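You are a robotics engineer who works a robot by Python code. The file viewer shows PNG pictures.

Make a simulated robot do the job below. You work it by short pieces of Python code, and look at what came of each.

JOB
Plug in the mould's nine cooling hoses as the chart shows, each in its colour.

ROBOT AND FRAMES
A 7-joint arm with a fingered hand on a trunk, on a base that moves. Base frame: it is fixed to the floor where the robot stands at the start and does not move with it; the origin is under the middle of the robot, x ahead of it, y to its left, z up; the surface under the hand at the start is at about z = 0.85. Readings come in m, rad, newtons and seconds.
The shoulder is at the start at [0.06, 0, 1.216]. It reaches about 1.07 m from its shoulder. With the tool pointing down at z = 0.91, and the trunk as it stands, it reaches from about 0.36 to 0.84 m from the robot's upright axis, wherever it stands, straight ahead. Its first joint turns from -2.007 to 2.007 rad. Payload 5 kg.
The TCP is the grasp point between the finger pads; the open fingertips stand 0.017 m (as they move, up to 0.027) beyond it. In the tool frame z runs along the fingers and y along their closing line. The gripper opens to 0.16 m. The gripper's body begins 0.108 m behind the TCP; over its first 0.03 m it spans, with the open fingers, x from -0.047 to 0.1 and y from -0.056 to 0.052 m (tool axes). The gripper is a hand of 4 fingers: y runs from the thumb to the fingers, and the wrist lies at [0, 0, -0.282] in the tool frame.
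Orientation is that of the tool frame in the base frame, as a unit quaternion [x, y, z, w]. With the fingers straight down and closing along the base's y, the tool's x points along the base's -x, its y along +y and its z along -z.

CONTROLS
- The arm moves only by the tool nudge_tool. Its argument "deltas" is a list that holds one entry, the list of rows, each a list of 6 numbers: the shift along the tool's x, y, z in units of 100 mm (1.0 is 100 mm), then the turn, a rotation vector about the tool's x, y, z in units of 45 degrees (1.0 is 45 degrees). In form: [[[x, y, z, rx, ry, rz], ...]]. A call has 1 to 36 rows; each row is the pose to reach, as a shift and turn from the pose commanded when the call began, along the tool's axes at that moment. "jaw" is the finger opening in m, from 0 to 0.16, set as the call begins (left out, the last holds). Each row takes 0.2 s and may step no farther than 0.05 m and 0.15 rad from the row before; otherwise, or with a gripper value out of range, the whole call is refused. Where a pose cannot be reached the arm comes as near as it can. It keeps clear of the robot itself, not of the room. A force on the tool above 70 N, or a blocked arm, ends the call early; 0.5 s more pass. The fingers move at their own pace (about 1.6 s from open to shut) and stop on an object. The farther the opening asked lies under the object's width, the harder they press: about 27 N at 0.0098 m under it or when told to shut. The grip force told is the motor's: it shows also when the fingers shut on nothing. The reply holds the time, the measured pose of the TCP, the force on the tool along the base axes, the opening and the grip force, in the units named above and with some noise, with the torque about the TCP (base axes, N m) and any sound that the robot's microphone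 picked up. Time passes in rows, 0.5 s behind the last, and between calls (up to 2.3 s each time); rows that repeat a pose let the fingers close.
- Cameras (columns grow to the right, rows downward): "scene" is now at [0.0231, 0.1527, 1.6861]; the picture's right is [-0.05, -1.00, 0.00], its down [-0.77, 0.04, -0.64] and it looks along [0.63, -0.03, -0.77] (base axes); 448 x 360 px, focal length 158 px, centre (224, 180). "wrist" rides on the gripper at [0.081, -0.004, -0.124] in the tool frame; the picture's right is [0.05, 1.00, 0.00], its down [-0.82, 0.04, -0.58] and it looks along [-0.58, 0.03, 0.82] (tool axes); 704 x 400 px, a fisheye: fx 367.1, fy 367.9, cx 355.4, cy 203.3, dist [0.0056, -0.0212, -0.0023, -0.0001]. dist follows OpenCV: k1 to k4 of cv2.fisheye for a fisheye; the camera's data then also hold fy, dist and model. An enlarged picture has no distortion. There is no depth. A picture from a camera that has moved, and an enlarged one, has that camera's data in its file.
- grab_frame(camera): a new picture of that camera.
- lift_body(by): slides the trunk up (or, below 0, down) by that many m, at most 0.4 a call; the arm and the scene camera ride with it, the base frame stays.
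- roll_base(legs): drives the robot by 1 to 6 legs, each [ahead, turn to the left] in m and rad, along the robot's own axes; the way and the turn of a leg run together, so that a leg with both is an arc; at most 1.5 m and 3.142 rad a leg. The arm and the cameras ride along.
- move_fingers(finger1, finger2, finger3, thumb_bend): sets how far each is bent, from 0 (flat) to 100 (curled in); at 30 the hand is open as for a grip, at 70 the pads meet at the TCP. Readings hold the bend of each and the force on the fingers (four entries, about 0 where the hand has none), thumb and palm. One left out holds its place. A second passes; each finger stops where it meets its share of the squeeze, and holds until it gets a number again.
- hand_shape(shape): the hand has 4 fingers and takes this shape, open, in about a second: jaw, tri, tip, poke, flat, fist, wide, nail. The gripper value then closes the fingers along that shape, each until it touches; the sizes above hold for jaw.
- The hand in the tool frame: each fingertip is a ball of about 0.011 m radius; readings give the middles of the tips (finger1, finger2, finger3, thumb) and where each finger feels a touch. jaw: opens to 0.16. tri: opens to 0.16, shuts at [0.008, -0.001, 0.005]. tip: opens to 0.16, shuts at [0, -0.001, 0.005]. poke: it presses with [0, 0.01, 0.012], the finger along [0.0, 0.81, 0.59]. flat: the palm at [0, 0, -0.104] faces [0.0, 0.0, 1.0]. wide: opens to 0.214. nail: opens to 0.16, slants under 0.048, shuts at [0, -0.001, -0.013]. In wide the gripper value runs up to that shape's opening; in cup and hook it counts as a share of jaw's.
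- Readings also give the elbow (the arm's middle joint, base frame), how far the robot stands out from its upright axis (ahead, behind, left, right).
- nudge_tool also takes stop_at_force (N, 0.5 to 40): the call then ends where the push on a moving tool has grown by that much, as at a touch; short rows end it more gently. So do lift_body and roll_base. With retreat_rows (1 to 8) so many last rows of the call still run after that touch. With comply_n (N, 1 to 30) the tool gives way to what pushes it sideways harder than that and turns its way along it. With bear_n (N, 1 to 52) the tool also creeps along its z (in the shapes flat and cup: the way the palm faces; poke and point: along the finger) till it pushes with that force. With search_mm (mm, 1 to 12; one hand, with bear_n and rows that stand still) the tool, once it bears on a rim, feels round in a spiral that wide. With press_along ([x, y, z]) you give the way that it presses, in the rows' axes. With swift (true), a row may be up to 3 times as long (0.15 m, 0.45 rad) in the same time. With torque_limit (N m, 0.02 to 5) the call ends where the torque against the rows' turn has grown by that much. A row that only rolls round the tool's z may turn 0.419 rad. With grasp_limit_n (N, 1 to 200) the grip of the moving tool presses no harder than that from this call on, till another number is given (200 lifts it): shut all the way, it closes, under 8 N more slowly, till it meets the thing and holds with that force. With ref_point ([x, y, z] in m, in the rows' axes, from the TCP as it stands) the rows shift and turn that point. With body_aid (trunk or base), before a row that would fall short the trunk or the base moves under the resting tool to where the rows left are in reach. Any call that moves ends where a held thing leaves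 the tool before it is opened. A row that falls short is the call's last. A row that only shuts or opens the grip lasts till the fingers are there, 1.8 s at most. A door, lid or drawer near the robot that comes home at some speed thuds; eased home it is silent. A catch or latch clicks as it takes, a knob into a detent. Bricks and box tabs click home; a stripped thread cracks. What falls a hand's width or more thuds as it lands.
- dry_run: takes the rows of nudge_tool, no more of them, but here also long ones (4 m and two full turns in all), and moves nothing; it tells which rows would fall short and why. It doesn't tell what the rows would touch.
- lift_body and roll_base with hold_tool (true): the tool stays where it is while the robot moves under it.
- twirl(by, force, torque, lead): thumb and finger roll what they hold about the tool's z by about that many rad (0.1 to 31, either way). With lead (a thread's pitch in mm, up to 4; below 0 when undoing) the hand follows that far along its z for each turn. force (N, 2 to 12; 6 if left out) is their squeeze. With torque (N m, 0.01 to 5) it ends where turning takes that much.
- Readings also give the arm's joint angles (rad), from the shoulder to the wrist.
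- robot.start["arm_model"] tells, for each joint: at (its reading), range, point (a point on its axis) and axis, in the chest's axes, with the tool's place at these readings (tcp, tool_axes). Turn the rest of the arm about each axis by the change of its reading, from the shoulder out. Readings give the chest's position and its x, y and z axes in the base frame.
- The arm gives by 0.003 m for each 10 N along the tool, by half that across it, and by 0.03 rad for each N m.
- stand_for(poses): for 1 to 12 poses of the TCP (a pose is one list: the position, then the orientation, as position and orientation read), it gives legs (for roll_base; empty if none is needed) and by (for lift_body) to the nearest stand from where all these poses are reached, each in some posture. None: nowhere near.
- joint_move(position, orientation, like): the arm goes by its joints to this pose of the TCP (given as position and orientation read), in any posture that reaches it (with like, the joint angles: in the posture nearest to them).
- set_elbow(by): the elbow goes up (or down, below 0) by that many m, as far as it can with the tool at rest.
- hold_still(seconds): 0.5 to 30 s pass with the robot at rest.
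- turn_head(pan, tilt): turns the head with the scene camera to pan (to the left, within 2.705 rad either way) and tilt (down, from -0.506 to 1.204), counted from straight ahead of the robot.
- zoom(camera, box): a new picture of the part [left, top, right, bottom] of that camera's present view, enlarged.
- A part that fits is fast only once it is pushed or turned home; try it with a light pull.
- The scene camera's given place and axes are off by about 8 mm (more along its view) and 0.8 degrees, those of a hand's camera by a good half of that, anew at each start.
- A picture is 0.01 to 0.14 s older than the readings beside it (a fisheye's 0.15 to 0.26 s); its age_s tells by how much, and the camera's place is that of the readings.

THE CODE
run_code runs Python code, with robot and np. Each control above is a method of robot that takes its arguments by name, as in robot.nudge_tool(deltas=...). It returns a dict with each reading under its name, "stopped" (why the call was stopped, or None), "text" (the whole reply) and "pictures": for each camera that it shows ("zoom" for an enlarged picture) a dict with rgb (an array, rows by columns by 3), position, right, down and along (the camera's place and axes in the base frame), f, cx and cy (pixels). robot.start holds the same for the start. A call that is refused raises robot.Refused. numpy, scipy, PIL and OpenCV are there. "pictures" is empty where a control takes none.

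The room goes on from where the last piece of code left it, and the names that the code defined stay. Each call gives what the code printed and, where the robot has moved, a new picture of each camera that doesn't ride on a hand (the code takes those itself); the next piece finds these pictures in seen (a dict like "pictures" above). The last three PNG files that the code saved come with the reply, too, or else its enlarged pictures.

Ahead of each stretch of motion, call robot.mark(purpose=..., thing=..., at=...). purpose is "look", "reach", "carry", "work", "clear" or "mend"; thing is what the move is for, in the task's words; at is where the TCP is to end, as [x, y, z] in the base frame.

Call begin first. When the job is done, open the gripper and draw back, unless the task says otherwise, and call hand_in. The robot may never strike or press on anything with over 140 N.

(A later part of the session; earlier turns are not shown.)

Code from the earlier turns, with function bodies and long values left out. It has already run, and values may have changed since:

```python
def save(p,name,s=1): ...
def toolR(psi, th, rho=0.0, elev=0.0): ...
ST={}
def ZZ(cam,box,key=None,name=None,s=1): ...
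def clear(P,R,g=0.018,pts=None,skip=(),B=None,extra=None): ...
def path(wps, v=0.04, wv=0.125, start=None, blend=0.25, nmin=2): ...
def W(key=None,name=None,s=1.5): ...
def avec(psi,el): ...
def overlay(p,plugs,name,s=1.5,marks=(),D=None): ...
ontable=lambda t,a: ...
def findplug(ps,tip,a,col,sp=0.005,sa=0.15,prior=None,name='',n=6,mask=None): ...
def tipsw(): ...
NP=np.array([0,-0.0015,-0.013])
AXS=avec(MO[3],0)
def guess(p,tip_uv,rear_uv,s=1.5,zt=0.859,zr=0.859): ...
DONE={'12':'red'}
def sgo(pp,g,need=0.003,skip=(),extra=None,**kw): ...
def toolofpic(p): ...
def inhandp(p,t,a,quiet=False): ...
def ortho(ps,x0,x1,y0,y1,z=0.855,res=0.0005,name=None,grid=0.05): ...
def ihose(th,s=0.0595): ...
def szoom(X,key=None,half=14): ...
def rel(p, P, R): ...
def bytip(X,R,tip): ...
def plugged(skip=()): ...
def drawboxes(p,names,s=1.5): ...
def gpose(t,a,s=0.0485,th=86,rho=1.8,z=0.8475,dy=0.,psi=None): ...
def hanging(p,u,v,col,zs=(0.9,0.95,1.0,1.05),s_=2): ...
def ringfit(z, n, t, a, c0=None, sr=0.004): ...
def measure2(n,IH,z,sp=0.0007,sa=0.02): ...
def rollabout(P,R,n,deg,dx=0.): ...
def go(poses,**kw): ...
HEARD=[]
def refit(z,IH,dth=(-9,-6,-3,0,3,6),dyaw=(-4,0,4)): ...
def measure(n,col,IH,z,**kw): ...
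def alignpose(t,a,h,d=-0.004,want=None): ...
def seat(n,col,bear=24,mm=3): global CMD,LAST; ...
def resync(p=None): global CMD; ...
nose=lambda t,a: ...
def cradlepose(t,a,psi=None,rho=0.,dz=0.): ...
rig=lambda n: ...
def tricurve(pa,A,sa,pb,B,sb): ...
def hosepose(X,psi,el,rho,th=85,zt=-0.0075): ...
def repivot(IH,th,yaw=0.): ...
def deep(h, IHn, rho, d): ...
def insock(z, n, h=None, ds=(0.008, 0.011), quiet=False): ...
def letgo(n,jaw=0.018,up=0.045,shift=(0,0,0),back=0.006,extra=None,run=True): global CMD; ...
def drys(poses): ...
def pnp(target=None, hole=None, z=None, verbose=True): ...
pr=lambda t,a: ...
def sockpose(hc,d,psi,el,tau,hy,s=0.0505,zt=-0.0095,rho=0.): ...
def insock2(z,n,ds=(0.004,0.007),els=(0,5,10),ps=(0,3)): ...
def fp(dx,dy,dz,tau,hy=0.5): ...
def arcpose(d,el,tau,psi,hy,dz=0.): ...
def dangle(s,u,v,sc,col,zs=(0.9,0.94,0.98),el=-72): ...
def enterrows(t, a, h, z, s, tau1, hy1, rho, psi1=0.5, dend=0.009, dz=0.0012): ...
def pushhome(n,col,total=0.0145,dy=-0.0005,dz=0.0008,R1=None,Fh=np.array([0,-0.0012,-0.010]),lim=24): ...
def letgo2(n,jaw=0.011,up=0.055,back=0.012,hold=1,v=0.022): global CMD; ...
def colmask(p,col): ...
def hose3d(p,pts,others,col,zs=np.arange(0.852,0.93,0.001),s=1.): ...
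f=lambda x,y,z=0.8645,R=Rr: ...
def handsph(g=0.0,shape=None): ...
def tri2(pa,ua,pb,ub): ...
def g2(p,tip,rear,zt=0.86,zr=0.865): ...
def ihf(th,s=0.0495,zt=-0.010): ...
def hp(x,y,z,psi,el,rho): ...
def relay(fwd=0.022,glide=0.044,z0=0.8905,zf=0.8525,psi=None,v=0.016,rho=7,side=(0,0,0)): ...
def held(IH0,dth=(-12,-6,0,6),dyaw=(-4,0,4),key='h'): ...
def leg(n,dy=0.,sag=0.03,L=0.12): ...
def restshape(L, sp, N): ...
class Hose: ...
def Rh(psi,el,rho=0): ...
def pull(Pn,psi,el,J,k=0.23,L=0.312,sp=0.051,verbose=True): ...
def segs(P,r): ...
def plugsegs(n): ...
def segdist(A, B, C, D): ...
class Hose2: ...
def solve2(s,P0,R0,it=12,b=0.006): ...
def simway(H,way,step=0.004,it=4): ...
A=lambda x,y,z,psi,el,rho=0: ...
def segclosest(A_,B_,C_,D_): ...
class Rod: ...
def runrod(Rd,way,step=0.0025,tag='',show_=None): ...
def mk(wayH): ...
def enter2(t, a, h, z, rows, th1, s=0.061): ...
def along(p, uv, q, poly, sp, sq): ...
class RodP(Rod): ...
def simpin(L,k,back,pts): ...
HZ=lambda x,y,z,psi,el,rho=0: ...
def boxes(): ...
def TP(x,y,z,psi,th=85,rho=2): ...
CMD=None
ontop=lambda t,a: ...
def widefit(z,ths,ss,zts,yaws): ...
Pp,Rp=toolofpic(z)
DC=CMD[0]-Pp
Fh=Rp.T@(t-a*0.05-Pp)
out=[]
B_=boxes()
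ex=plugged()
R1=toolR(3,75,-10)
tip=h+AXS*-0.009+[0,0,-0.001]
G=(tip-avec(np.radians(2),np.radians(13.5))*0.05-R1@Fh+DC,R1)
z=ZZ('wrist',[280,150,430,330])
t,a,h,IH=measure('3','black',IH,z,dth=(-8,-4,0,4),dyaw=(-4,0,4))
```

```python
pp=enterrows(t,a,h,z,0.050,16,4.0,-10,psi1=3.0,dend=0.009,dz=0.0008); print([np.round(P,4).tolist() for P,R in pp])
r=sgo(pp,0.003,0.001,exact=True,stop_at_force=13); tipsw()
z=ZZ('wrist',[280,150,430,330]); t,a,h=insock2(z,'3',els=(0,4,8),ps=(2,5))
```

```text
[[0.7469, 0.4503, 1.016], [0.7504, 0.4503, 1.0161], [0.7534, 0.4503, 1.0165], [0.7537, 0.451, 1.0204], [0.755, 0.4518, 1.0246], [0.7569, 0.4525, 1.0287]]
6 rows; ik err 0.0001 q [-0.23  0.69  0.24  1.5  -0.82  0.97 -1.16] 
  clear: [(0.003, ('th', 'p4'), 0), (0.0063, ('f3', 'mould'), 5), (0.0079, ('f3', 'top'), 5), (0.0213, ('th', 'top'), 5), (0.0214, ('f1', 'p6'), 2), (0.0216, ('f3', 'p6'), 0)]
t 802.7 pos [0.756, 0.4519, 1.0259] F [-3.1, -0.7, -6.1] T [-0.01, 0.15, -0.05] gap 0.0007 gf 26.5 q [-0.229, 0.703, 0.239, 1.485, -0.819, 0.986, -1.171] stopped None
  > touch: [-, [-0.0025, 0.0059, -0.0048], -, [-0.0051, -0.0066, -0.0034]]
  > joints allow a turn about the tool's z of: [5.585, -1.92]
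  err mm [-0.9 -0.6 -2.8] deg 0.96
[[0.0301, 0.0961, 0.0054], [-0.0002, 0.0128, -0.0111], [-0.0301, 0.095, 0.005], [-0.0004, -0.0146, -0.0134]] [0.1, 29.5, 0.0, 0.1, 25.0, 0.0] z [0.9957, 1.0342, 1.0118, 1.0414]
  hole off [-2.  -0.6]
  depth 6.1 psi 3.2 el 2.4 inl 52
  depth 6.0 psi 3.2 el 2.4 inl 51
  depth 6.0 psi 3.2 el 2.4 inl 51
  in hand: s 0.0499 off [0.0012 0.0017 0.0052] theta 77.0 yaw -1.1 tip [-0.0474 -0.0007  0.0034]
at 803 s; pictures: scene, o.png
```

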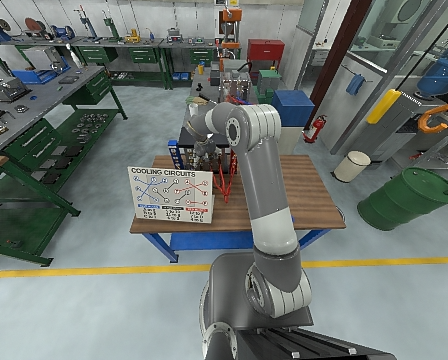

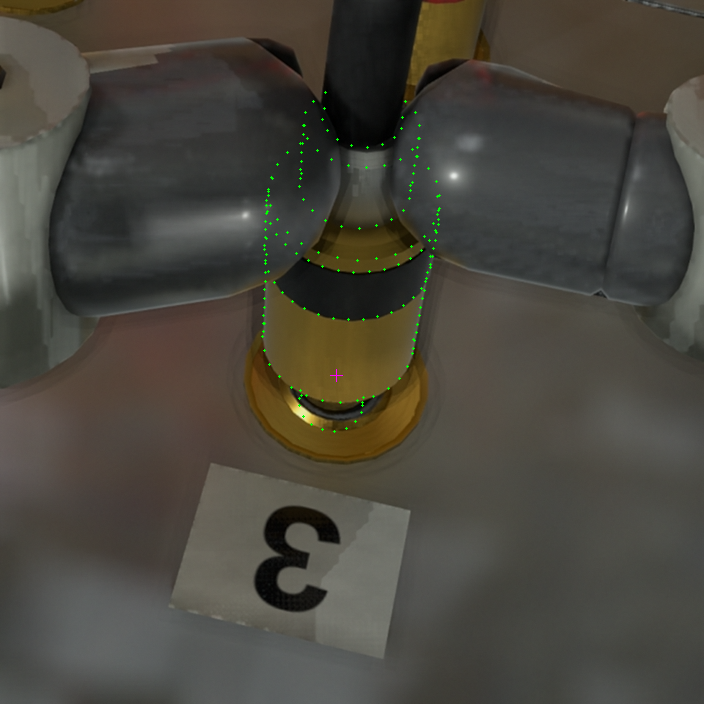

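```python
ok=pushhome('3','black',total=0.0155,dy=0.0012,dz=-0.0008,lim=23); print(ok,HEARD[-2:])
z=ZZ('wrist',[280,150,430,330]); save(z,'z.png',1)
```

```text
t 804.1 pos [0.7637, 0.4532, 1.0257] F [-21.4, -2.7, -2.4] T [0.02, 0.08, 0.08] gap 0.0006 gf 27.2 q [-0.227, 0.73, 0.239, 1.442, -0.819, 1.009, -1.197] stopped None
  > touch: [-, [-0.0016, 0.006, -0.0056], [-0.0401, 0.095, 0.0073], [-0.0049, -0.0066, -0.0048]]
  > joints allow a turn about the tool's z of: [5.585, -1.92]
  > heard: snap
  err mm [-8.7 -0.5 -2.2] deg 1.03
[[0.0301, 0.0961, 0.0054], [0.0003, 0.0138, -0.0107], [-0.0301, 0.095, 0.005], [0.0003, -0.0137, -0.0126]] [0.1, 30.8, 2.8, 0.0, 29.8, 0.0] z [0.9958, 1.0333, 1.0117, 1.04]
True [(755.4, 'heard: snap'), (804.1, 'heard: snap')]
at 804 s; pictures: scene, z.png
```

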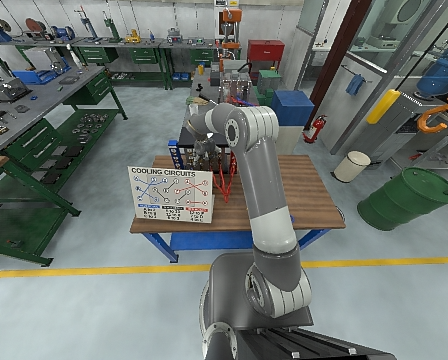

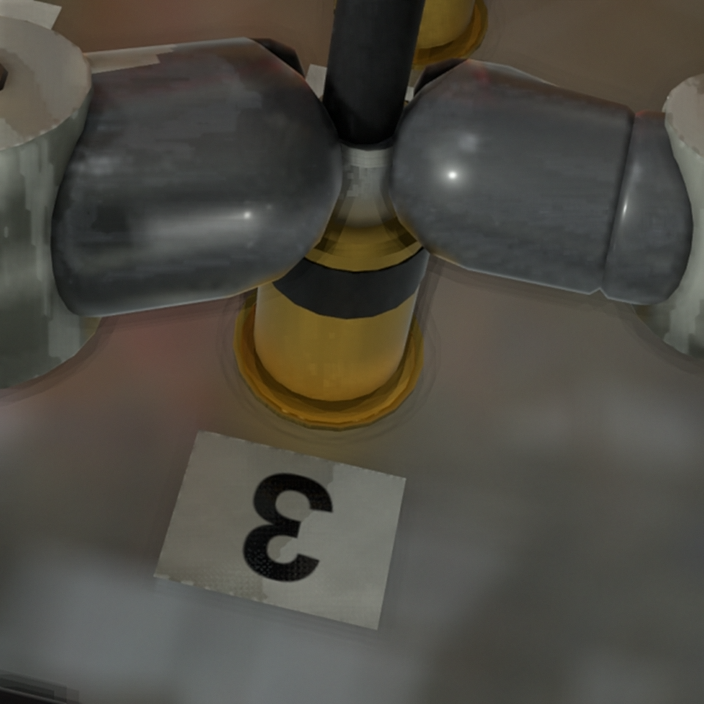

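```python
r=letgo2('3',jaw=0.014,up=0.05,back=0.012); print(DONE)
s=ZZ('scene',[165,125,245,195],'d13','z.png',1.7); w=W('w16','w.png',1.5)
```

```text
t 807.6 pos [0.7385, 0.4603, 1.0758] F [-0.3, 0.2, -0.5] T [0.01, 0.0, -0.03] gap 0.0144 gf 0.1 q [-0.239, 0.607, 0.251, 1.515, -0.812, 1.052, -1.203] stopped None
  > joints allow a turn about the tool's z of: [5.76, -1.92]
  err mm [ 0.1 -0.3  1.3] deg 0.45
[[0.0298, 0.1255, -0.015], [-0.0006, 0.0173, -0.0122], [-0.0294, 0.1258, -0.0156], [0.0003, -0.0196, -0.0145]] [0.0, 0.1, 0.1, 0.0, 0.1, 0.0] z [1.0593, 1.0844, 1.0757, 1.093]
{'12': 'red', 'F': 'red', '9': 'blue', '11': 'black', '8': 'black', '10': 'black', '5': 'black', '7': 'red', 'D': 'red', 'E': 'red', '4': 'red', '6': 'black', '3': 'black'}
at 808 s; pictures: scene, z.png, w.png
```

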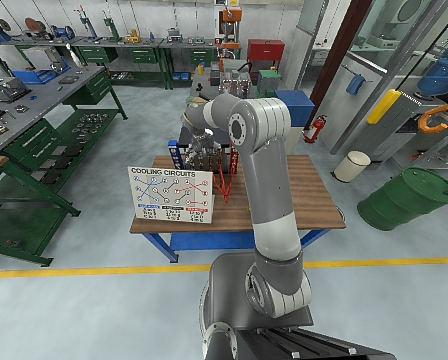

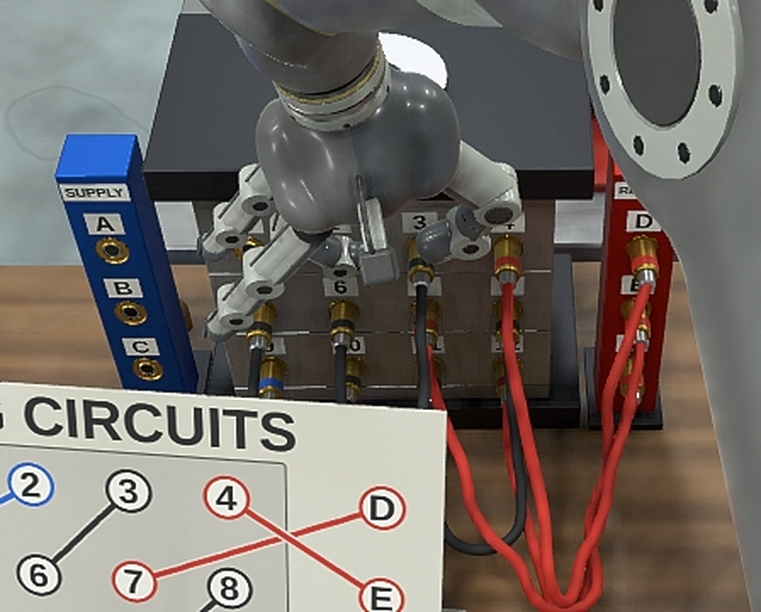

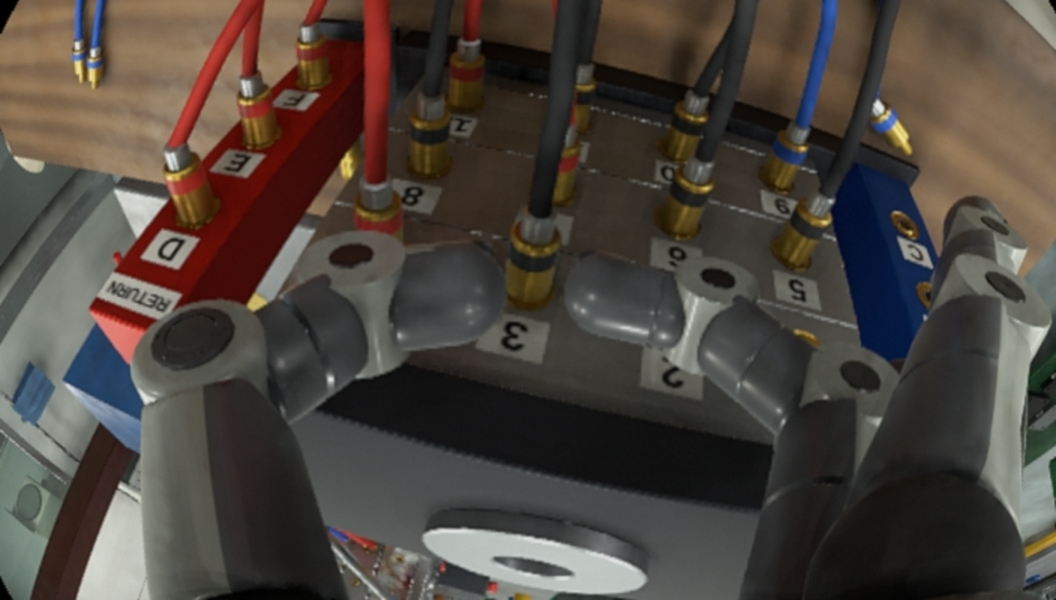

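```python
print([(k,ST[k]['cam'],np.round(ST[k]['meta']['position'],2).tolist()) for k in('sB2','sB3','sK','c1','i1','b10','b9') if k in ST])
ortho([ST['sB2']],0.52,0.92,-0.12,0.16,z=0.855,res=0.0005,name='o.png')
ortho([ST['sB3']],0.38,0.58,-0.08,0.30,z=0.857,res=0.0005,name='o2.png')
ortho([ST['w9'],ST['w6'],ST['w132']],0.50,0.82,0.48,0.82,z=0.856,res=0.0005,name='o3.png')
```

```text
[('sB2', 'scene', [0.64, -0.0, 1.34]), ('sB3', 'scene', [0.64, -0.0, 1.34]), ('sK', 'scene', [0.64, -0.0, 1.34]), ('c1', 'wrist', [0.64, -0.0, 1.34]), ('i1', 'wrist', [0.72, 0.4, 1.09]), ('b10', 'wrist', [0.57, -0.0, 0.89]), ('b9', 'wrist', [0.57, -0.0, 0.85])]
at 808 s; pictures: o.png, o2.png, o3.png
```

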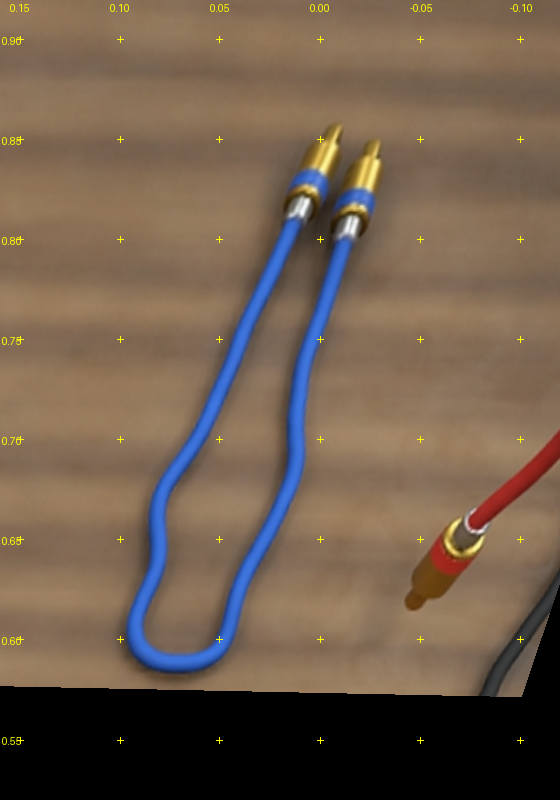

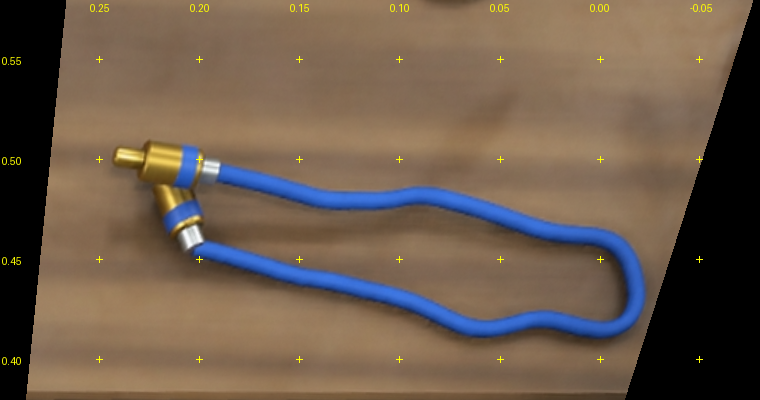

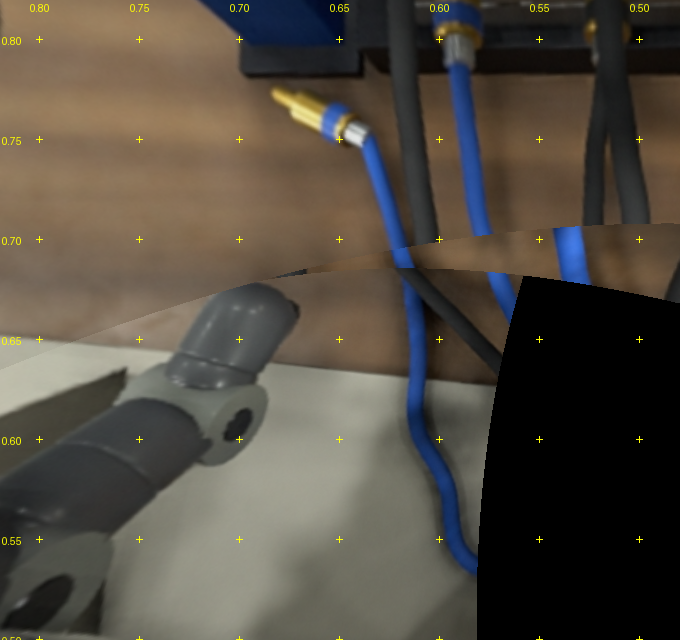

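```python
def NPose(x,y,z,psi,th=85,rho=1.4): R=toolR(psi,th,rho); P=np.array([x,y,0])-R@NP; P[2]=z; return P,R
G=NPose(0.688,0.010,0.885,-12)
pp=path([(np.array([0.715,0.40,1.10]),toolR(0,79,-4)),(np.array([0.70,0.22,1.10]),toolR(-5,83,0)),(G[0]+[0,0.035,0.09],G[1]),G],start=CMD,v=0.042)
drys(pp); robot.mark(purpose='reach',thing='blue hose (for socket C), behind its right plug',at=[0.797,-0.022,0.847])
r=sgo(pp,0.016,0.008,exact=True,jaw=0.017)
if r:
    w=W('w17','w.png',1.5); ortho([w],0.62,0.88,-0.08,0.12,z=0.854,res=0.0004,name='o.png')
```

```text
dry: every row is in reach
15 rows; ik err 0.0000 q [ 0.57  0.87  0.21  1.55 -0.39  0.76 -1.83] 
  clear: [(0.0259, ('f3', 'top'), 0), (0.0355, ('f3', 'pD'), 8), (0.0359, ('f3', 'mould'), 0), (0.0363, ('th', 'table'), 14), (0.0377, ('f2', 'table'), 14), (0.0397, ('f1', 'table'), 14)]
t 810.9 pos [0.6895, 0.0106, 0.8867] F [-0.7, 0.6, -0.7] T [0.02, 0.0, -0.02] gap 0.017 gf 0.1 q [0.571, 0.871, 0.211, 1.555, -0.393, 0.764, -1.84] stopped None
  > joints allow a turn about the tool's z of: [6.109, -1.396]
  err mm [ 0.  -0.9  1.7] deg 0.22
at 811 s; pictures: scene, w.png, o.png
```

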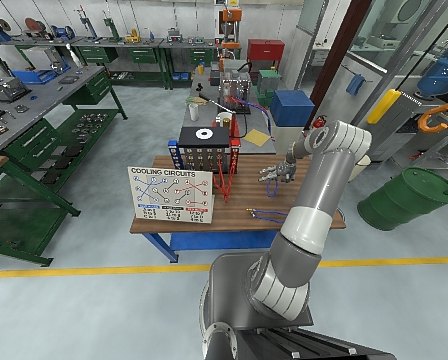

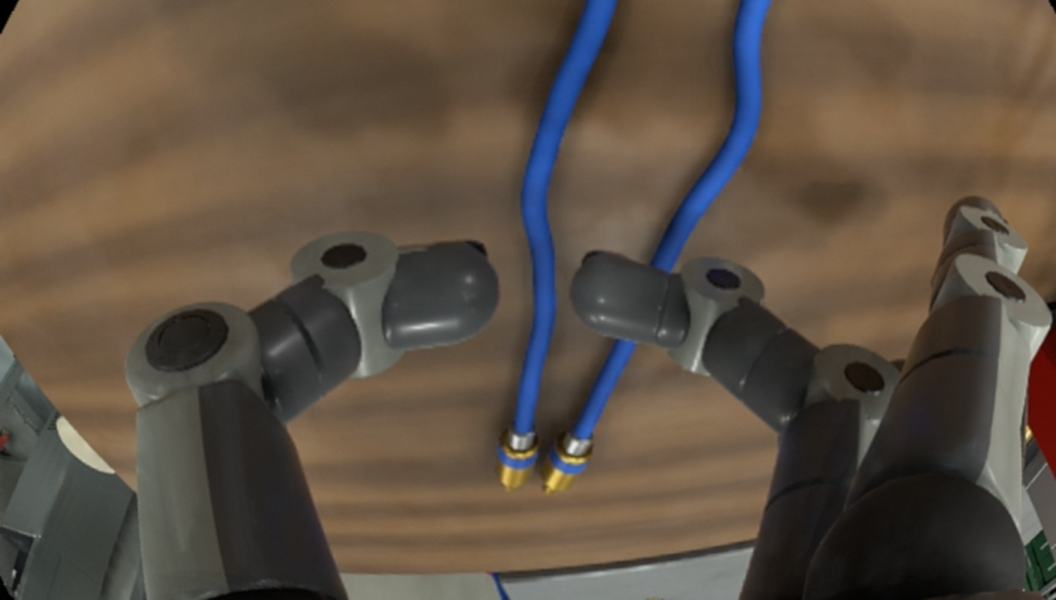

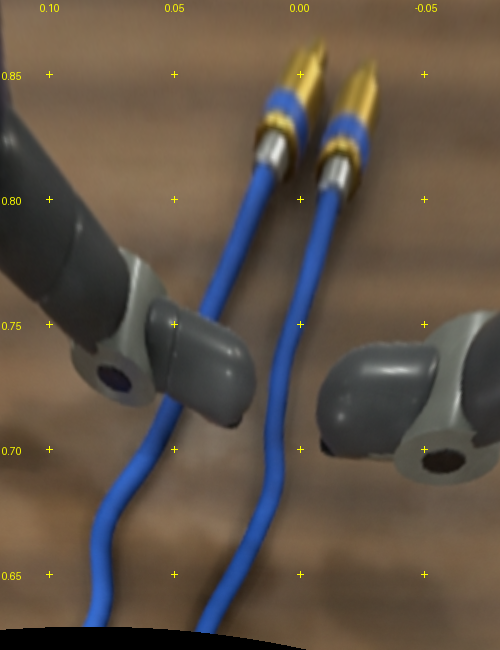

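```python
import inspect,time
p=W('w18','w.png',1.5)
ortho([p],0.62,0.90,-0.10,0.12,z=0.855,res=0.0004,name='o.png',grid=0.02)
sc=robot.grab_frame(camera='scene')['pictures']['scene']; save(sc,'s.png',2.5)
```

```text
at 811 s; pictures: w.png, o.png, s.png
```

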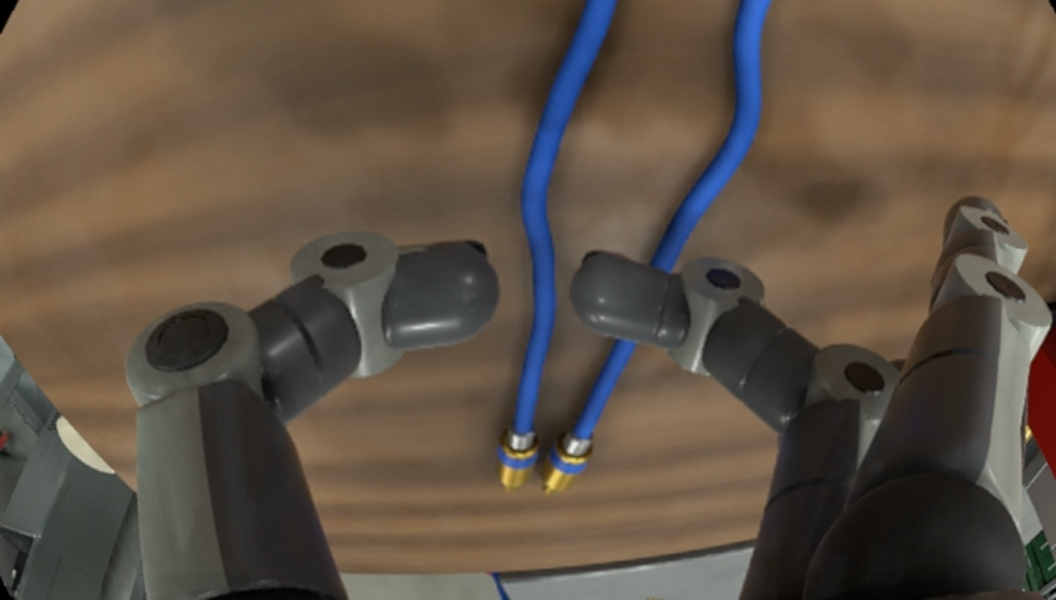

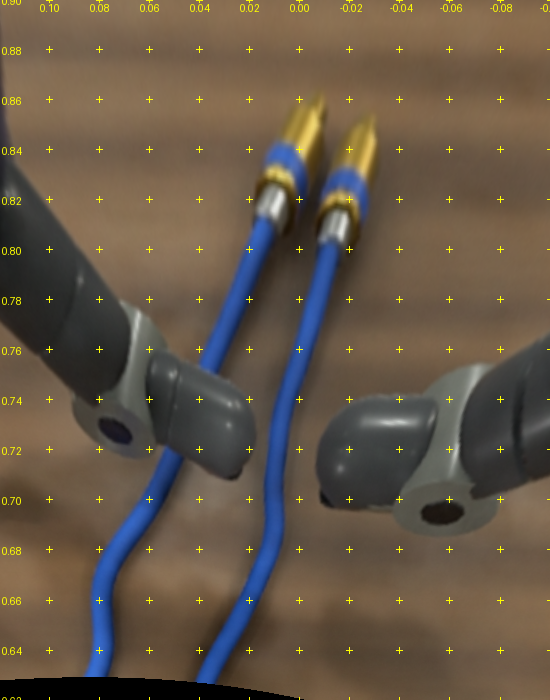

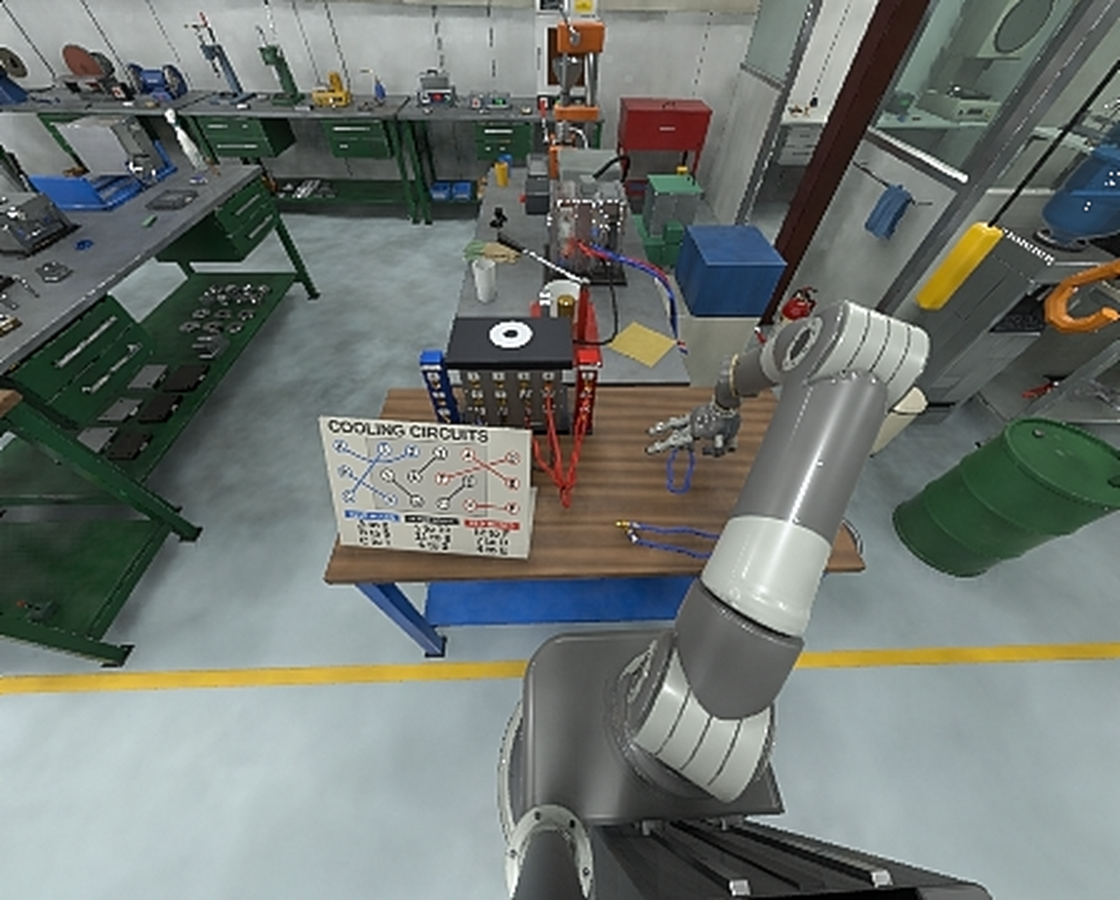

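```python
robot.mark(purpose='reach',thing='blue hose for C',at=[0.782,-0.018,0.8505])
wp=[NPose(0.686,0.0085,0.866,-12),NPose(0.688,0.008,0.8505,-12),NPose(0.73,0.004,0.8502,-13),NPose(0.765,-0.011,0.8502,-15)]
pp=path(wp,start=CMD,v=0.016,blend=0.12)
print(np.round([p[0] for p in pp],4))
r=sgo(pp,0.018,-0.01,exact=True,stop_at_force=10); tipsw()
p=W('w19','w.png',1.5)
```

```text
[[ 0.6888  0.011   0.8782]
 [ 0.6881  0.0101  0.8646]
 [ 0.6922  0.0093  0.8523]
 [ 0.7057  0.008   0.8504]
 [ 0.7209  0.0065  0.8503]
 [ 0.7357  0.0035  0.8502]
 [ 0.7497 -0.0023  0.8502]
 [ 0.761  -0.0071  0.8502]
 [ 0.7666 -0.0095  0.8502]]
9 rows; ik err 0.0002 q [ 0.5   1.1   0.18  1.17 -0.42  0.93 -1.85] 
  clear: [(0.0015, ('th', 'table'), 5), (0.003, ('f2', 'table'), 4), (0.0049, ('f1', 'table'), 5), (0.0101, ('f3', 'table'), 5), (0.0995, ('cam', 'table'), 6), (0.1025, ('palm', 'table'), 5)]
t 815.8 pos [0.766, -0.01, 0.8522] F [-0.6, 0.9, 0.3] T [0.01, 0.01, 0.0] gap 0.0167 gf 0.2 q [0.504, 1.1, 0.185, 1.176, -0.428, 0.929, -1.852] stopped None
  > joints allow a turn about the tool's z of: [5.76, -1.396]
  err mm [-0.6 -0.5  2. ] deg 0.20
[[0.0298, 0.1255, -0.015], [-0.0002, 0.0192, -0.0122], [-0.0294, 0.1258, -0.0156], [0.0003, -0.021, -0.0141]] [0.0, 0.0, 0.0, 0.1, 0.0, 0.0] z [0.8672, 0.8648, 0.873, 0.8658]
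at 816 s; pictures: scene, w.png
```

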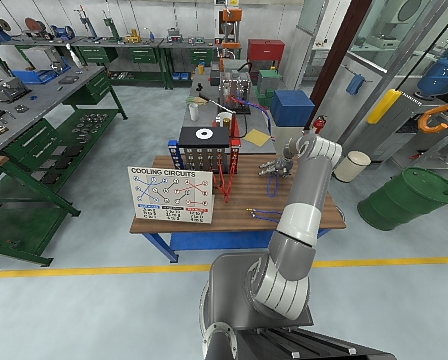

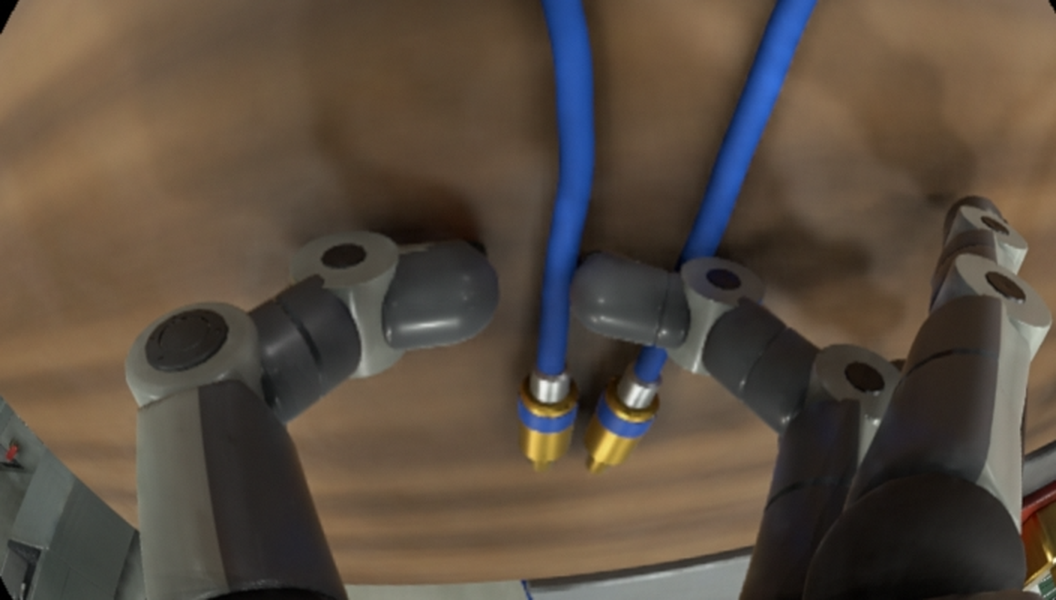

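```python
p=ST['w19']; ortho([p],0.68,0.90,-0.08,0.10,z=0.855,res=0.0003,name='o2.png',grid=0.02)
z=ZZ('wrist',[300,190,480,340],'z19','z.png')
t0,a0=guess(p,(541,470),(552,375)); t1,a1=findplug([z],t0,a0,'blue',prior=ontable,name='right')
t0,a0=guess(p,(594,470),(646,378)); t2,a2=findplug([z],t0,a0,'blue',prior=ontable,name='left')
overlay(z,[(t1,a1),(t2,a2)],'z.png',1)
print(np.round(handsph(0.017)['f2'],4)); print(np.round(handsph(0.0121)['f2'],4))
```

```text
len 0.05271997112579948
right tip [ 0.8463 -0.0246  0.86  ] psi -14.5 el 0.3 inl (121, 574)
len 0.052657344119765206
left tip [ 0.8532 -0.0056  0.86  ] psi -23.8 el 0.3 inl (111, 620)
[[ 0.      0.0185 -0.012   0.0095]
 [ 0.      0.025  -0.0143  0.0101]
 [ 0.      0.0315 -0.0165  0.0107]
 [ 0.      0.038  -0.0188  0.0114]
 [ 0.      0.0445 -0.021   0.012 ]
 [ 0.      0.0496 -0.0298  0.0125]
 [ 0.      0.0547 -0.0385  0.013 ]
 [ 0.      0.0598 -0.0472  0.0135]
 [ 0.      0.0649 -0.056   0.014 ]
 [ 0.      0.0587 -0.069   0.014 ]
 [ 0.      0.0525 -0.082   0.014 ]
 [ 0.      0.0462 -0.095   0.014 ]
 [ 0.      0.04   -0.108   0.014 ]]
[[ 0.      0.0161 -0.012   0.0095]
 [ 0.      0.0226 -0.0143  0.0101]
 [ 0.      0.0291 -0.0165  0.0107]
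 [ 0.      0.0356 -0.0188  0.0114]
 [ 0.      0.0421 -0.021   0.012 ]
 [ 0.      0.0473 -0.0298  0.0125]
 [ 0.      0.0526 -0.0385  0.013 ]
 [ 0.      0.0579 -0.0472  0.0135]
 [ 0.      0.0632 -0.056   0.014 ]
 [ 0.      0.0574 -0.069   0.014 ]
 [ 0.      0.0516 -0.082   0.014 ]
 [ 0.      0.0458 -0.095   0.014 ]
 [ 0.      0.04   -0.108   0.014 ]]
at 816 s; pictures: o2.png, z.png
```

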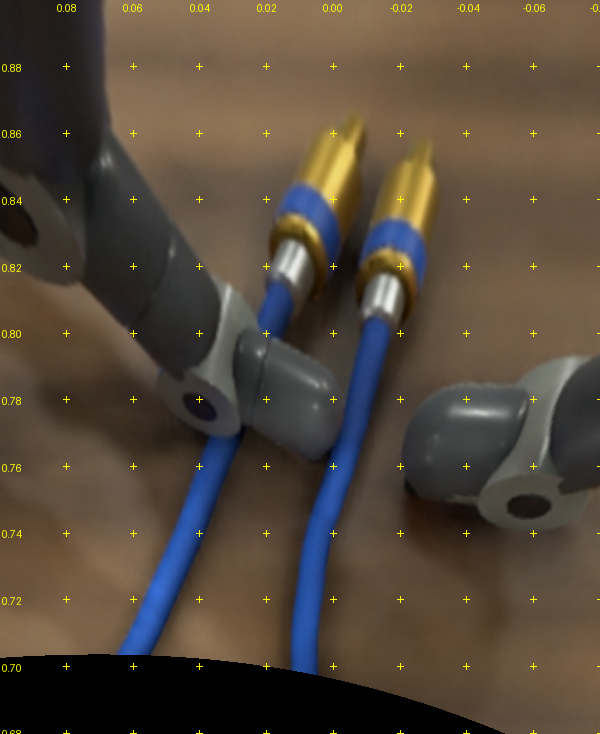

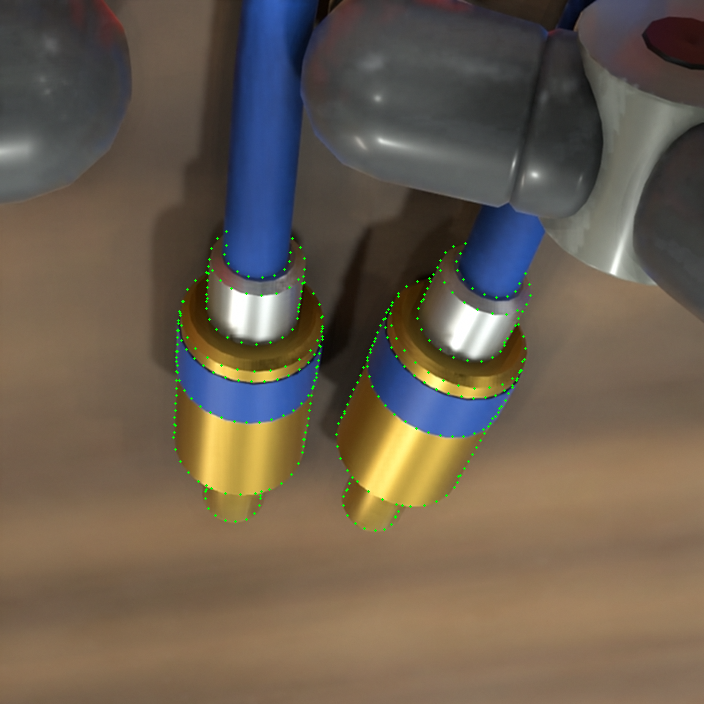

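```python
G=rel(z,*gpose(t1,a1,s=0.0588,th=85,rho=7,z=0.8495,psi=-15)); G[0][2]=0.8495
print(G[0])
robot.mark(purpose='reach',thing='blue hose for C',at=[float(x) for x in G[0]])
pp=path([((CMD[0]*0.55+G[0]*0.45)*[1,1,0]+[0,0.001,0.8502],G[1]),G],start=CMD,v=0.012,blend=0.1)
r=sgo(pp,0.017,-0.01,exact=True,stop_at_force=8); tipsw()
z=ZZ('wrist',[290,150,460,330],'z20')
t1,a1=findplug([z],t1,a1,'blue',prior=ontable,name='right'); inhandp(z,t1,a1)
t2,a2=findplug([z],t2,a2,'blue',prior=ontable,name='left')
overlay(z,[(t1,a1),(t2,a2)],'z.png',1)
```

```text
[ 0.7935 -0.0066  0.8495]
4 rows; ik err 0.0001 q [ 0.54  1.19  0.25  1.01 -0.4   1.04 -1.95] 
  clear: [(-0.0023, ('th', 'table'), 3), (0.0036, ('f2', 'table'), 0), (0.0096, ('f1', 'table'), 0), (0.0148, ('f3', 'table'), 0), (0.0967, ('cam', 'table'), 3), (0.0976, ('palm', 'table'), 3)]
t 817.6 pos [0.7927, -0.0088, 0.8519] F [-1.0, 0.6, 1.3] T [0.02, -0.02, 0.05] gap 0.0168 gf 0.0 q [0.539, 1.185, 0.244, 1.018, -0.401, 1.037, -1.953] stopped None
  > joints allow a turn about the tool's z of: [5.585, -1.222]
  err mm [-0.8 -2.2  2.4] deg 0.40
[[0.0298, 0.1255, -0.015], [-0.0002, 0.0192, -0.0122], [-0.0294, 0.1258, -0.0156], [0.0003, -0.021, -0.0141]] [0.0, 0.0, 0.0, 0.0, 0.0, 0.1] z [0.8787, 0.8662, 0.8846, 0.8634]
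right tip [ 0.8492 -0.0272  0.8586] psi -15.6 el 0.1 inl (121, 535)
  in hand: s 0.0633 off [ 0.0005 -0.0013  0.0056] theta 85.1 yaw -0.7 tip [-0.0625 -0.0035 -0.002 ]
left tip [ 0.8647 -0.0021  0.8596] psi -22.1 el 1.6 inl (97, 418)
at 818 s; pictures: scene, z.png
```

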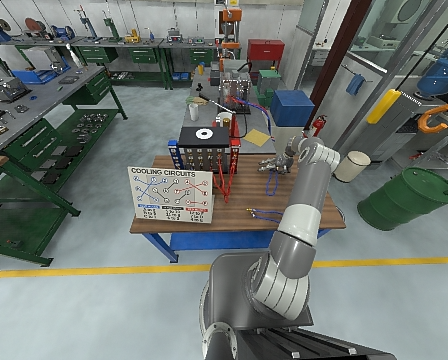

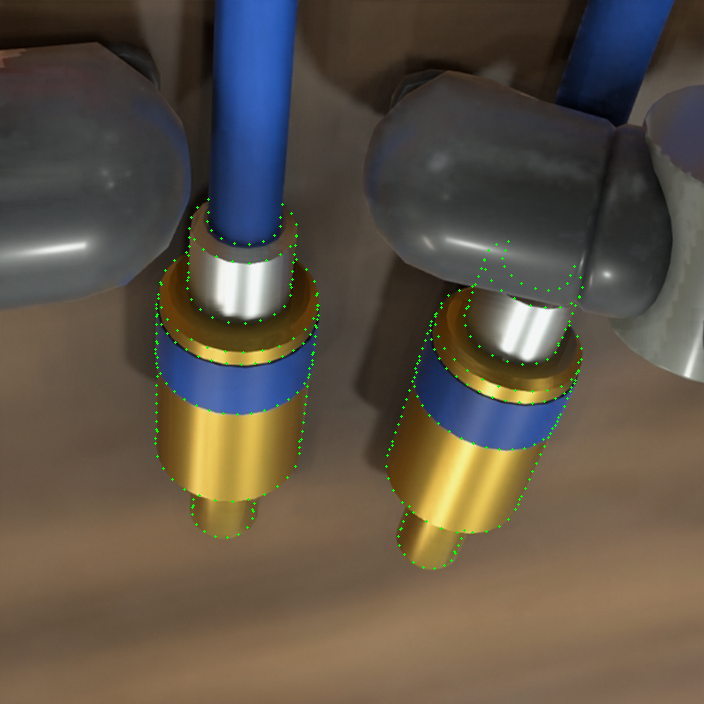

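```python
fw=avec(np.radians(-15.5),0)
P0,R0=CMD; G=(P0+fw*0.0052+[0,0,-0.001],R0)
r=go([((P0+G[0])/2,R0),G,G],exact=True)
z=ZZ('wrist',[290,150,460,330],'z21'); t1,a1=findplug([z],t1,a1,'blue',prior=ontable,name='right'); inhandp(z,t1,a1)
overlay(z,[(t1,a1)],'z.png',1)
```

```text
t 818.5 pos [0.7969, -0.0093, 0.8518] F [-0.5, 0.5, 2.0] T [0.01, -0.02, 0.08] gap 0.0169 gf 0.1 q [0.534, 1.201, 0.243, 0.984, -0.407, 1.056, -1.962] stopped None
  > joints allow a turn about the tool's z of: [5.585, -1.222]
  err mm [-1.6 -1.3  3.3] deg 0.40
right tip [ 0.854  -0.0305  0.8591] psi -16.9 el 0.1 inl (119, 530)
  in hand: s 0.0633 off [ 0.0005 -0.0022  0.0049] theta 85.3 yaw -2.1 tip [-0.0626 -0.0059 -0.0029]
at 819 s; pictures: scene, z.png
```

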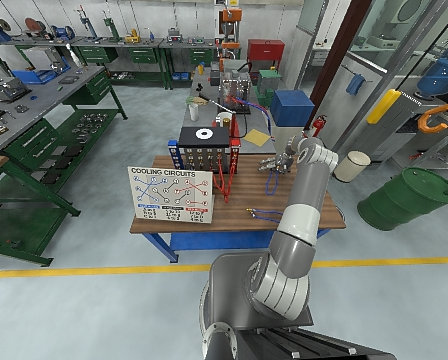

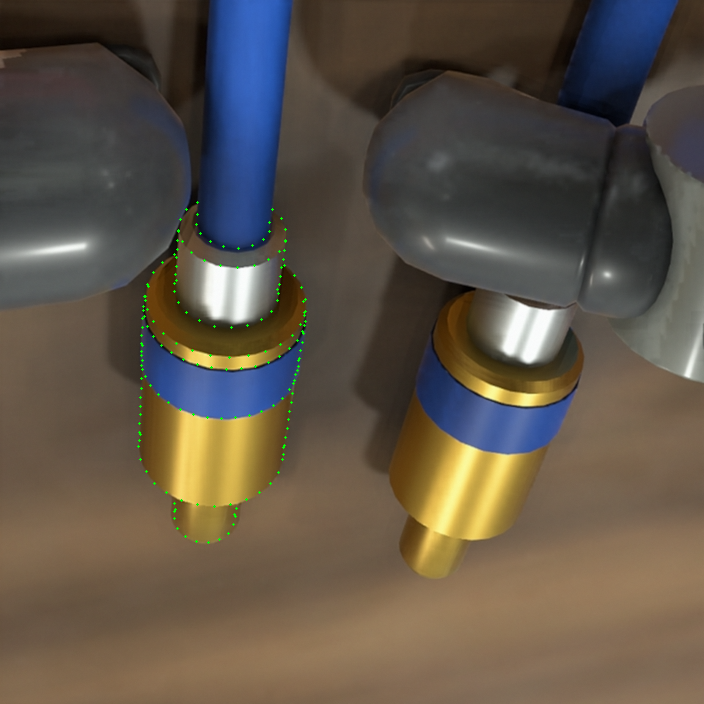

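```python
P0,R0=CMD
r=go([(P0+[0,-0.0008,0],R0)]*4,jaw=0,exact=True); tipsw()
robot.mark(purpose='carry',thing='blue hose end, clear of its other leg',at=[0.786,-0.045,0.852])
wp=[NPose(0.7935,-0.013,0.858,-16,85,7),NPose(0.787,-0.034,0.860,-18,85,4),NPose(0.782,-0.044,0.856,-20,85,1.4),NPose(0.779,-0.043,0.8495,-20,85,1.4)]
pp=path(wp,start=CMD,v=0.012,blend=0.1)
r=sgo(pp,0.008,-0.01,exact=True,stop_at_force=8); tipsw()
z,t,a,IH=held(ihf(84,0.0633,-0.008)); p=W('w22','w.png')
```

```text
t 820.0 pos [0.7986, -0.009, 0.8498] F [-0.3, 0.5, 1.5] T [0.03, -0.02, 0.0] gap 0.0 gf 26.7 q [0.534, 1.203, 0.243, 0.981, -0.407, 1.058, -1.963] stopped None
  > mean force: [-0.08, 0.81, 2.66]
  > joints allow a turn about the tool's z of: [5.585, -1.222]
  err mm [ 0.1 -0.2  1.3] deg 0.35
[[0.0296, 0.1191, -0.0103], [0.0, 0.0086, -0.0118], [-0.0302, 0.1184, -0.0105], [-0.0008, -0.0128, -0.0143]] [0.1, 0.0, 0.0, 0.1, 0.0, 0.0] z [0.8712, 0.8625, 0.8767, 0.8625]
6 rows; ik err 0.0002 q [ 0.51  1.17  0.17  1.03 -0.43  1.01 -1.84] 
  clear: [(-0.0154, ('f1', 'table'), 5), (-0.0102, ('f3', 'table'), 5), (0.0009, ('th', 'table'), 5), (0.0021, ('f2', 'table'), 5), (0.0988, ('cam', 'table'), 5), (0.1015, ('palm', 'table'), 0)]
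NOT RUN
[[0.0296, 0.1191, -0.0103], [0.0, 0.0086, -0.0118], [-0.0302, 0.1184, -0.0105], [-0.0008, -0.0128, -0.0143]] [0.1, 0.0, 0.0, 0.1, 0.0, 0.0] z [0.8712, 0.8625, 0.8767, 0.8625]
held tip [ 0.8538 -0.0309  0.8595] psi -18.4 el -1.3 inl 91
  in hand: s 0.0623 off [0.0003 0.0007 0.0034] theta 83.9 yaw -3.7 tip [-0.0615 -0.0048 -0.0031]
at 820 s; pictures: scene, o.png, w.png
```

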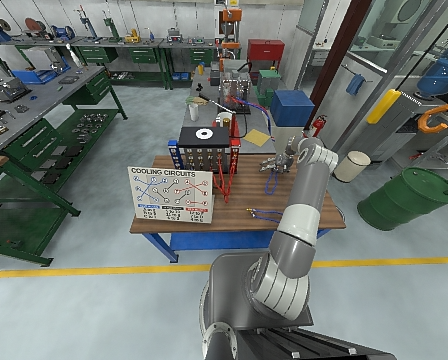

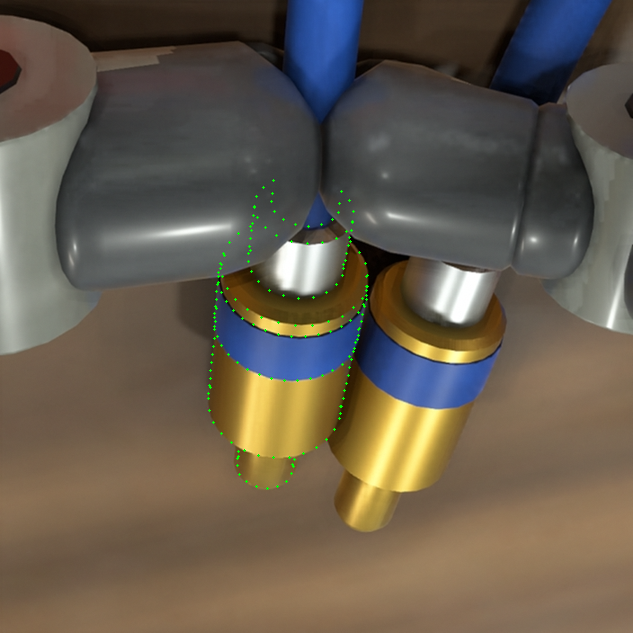

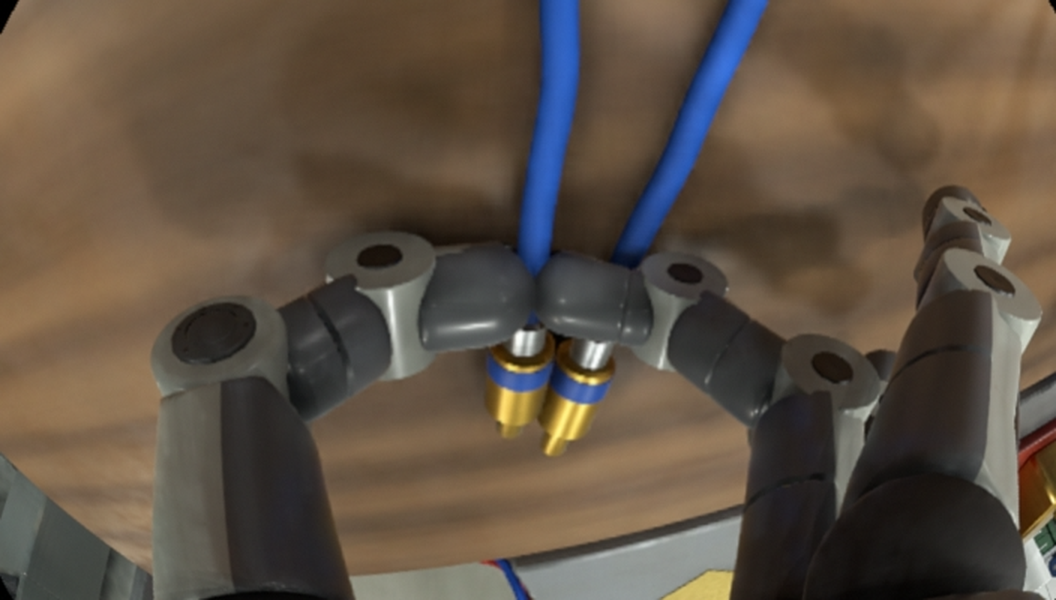

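```python
print(ST['h']['meta'].keys() if isinstance(ST['h']['meta'],dict) else ST['h']['meta'])
wp=[NPose(0.797,-0.014,0.858,-16,85,7),NPose(0.789,-0.036,0.863,-17,85,5)]
pp=path(wp,start=CMD,v=0.012,blend=0.1)
r=sgo(pp,0.008,-0.01,exact=True,stop_at_force=8); tipsw()
z,t,a,IH=held(ihf(82,0.0623,-0.0096)); p=W('w22','w.png')
```

```text
dict_keys(['position', 'orientation', 'chest position', 'chest axes', 'head pan, tilt', 'robot x, y, heading', 'joint angles'])
5 rows; ik err 0.0001 q [ 0.54  1.18  0.22  0.98 -0.42  1.07 -1.94] 
  clear: [(-0.003, ('f1', 'table'), 0), (0.0015, ('th', 'table'), 0), (0.0021, ('f3', 'table'), 0), (0.0066, ('f2', 'table'), 0), (0.0999, ('cam', 'table'), 0), (0.1008, ('palm', 'table'), 0)]
t 822.1 pos [0.7898, -0.0352, 0.8658] F [-0.5, 0.7, -1.4] T [0.01, -0.01, -0.03] gap 0.0 gf 18.7 q [0.545, 1.178, 0.216, 0.983, -0.417, 1.077, -1.943] stopped None
  > joints allow a turn about the tool's z of: [5.585, -1.222]
  err mm [-1.1 -1.4  2.8] deg 0.27
[[0.0296, 0.0943, 0.0042], [0.0002, 0.009, -0.0108], [-0.0298, 0.0949, 0.0054], [-0.0003, -0.0131, -0.0129]] [0.1, 0.0, 0.1, 0.0, 0.0, 0.1] z [0.867, 0.8773, 0.871, 0.8775]
held tip [ 0.8461 -0.0565  0.8718] psi -20.2 el -0.7 inl 94
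  in hand: s 0.0625 off [0.0004 0.0009 0.0049] theta 84.5 yaw -3.2 tip [-0.0617 -0.0041 -0.0021]
at 822 s; pictures: scene, o.png, w.png
```

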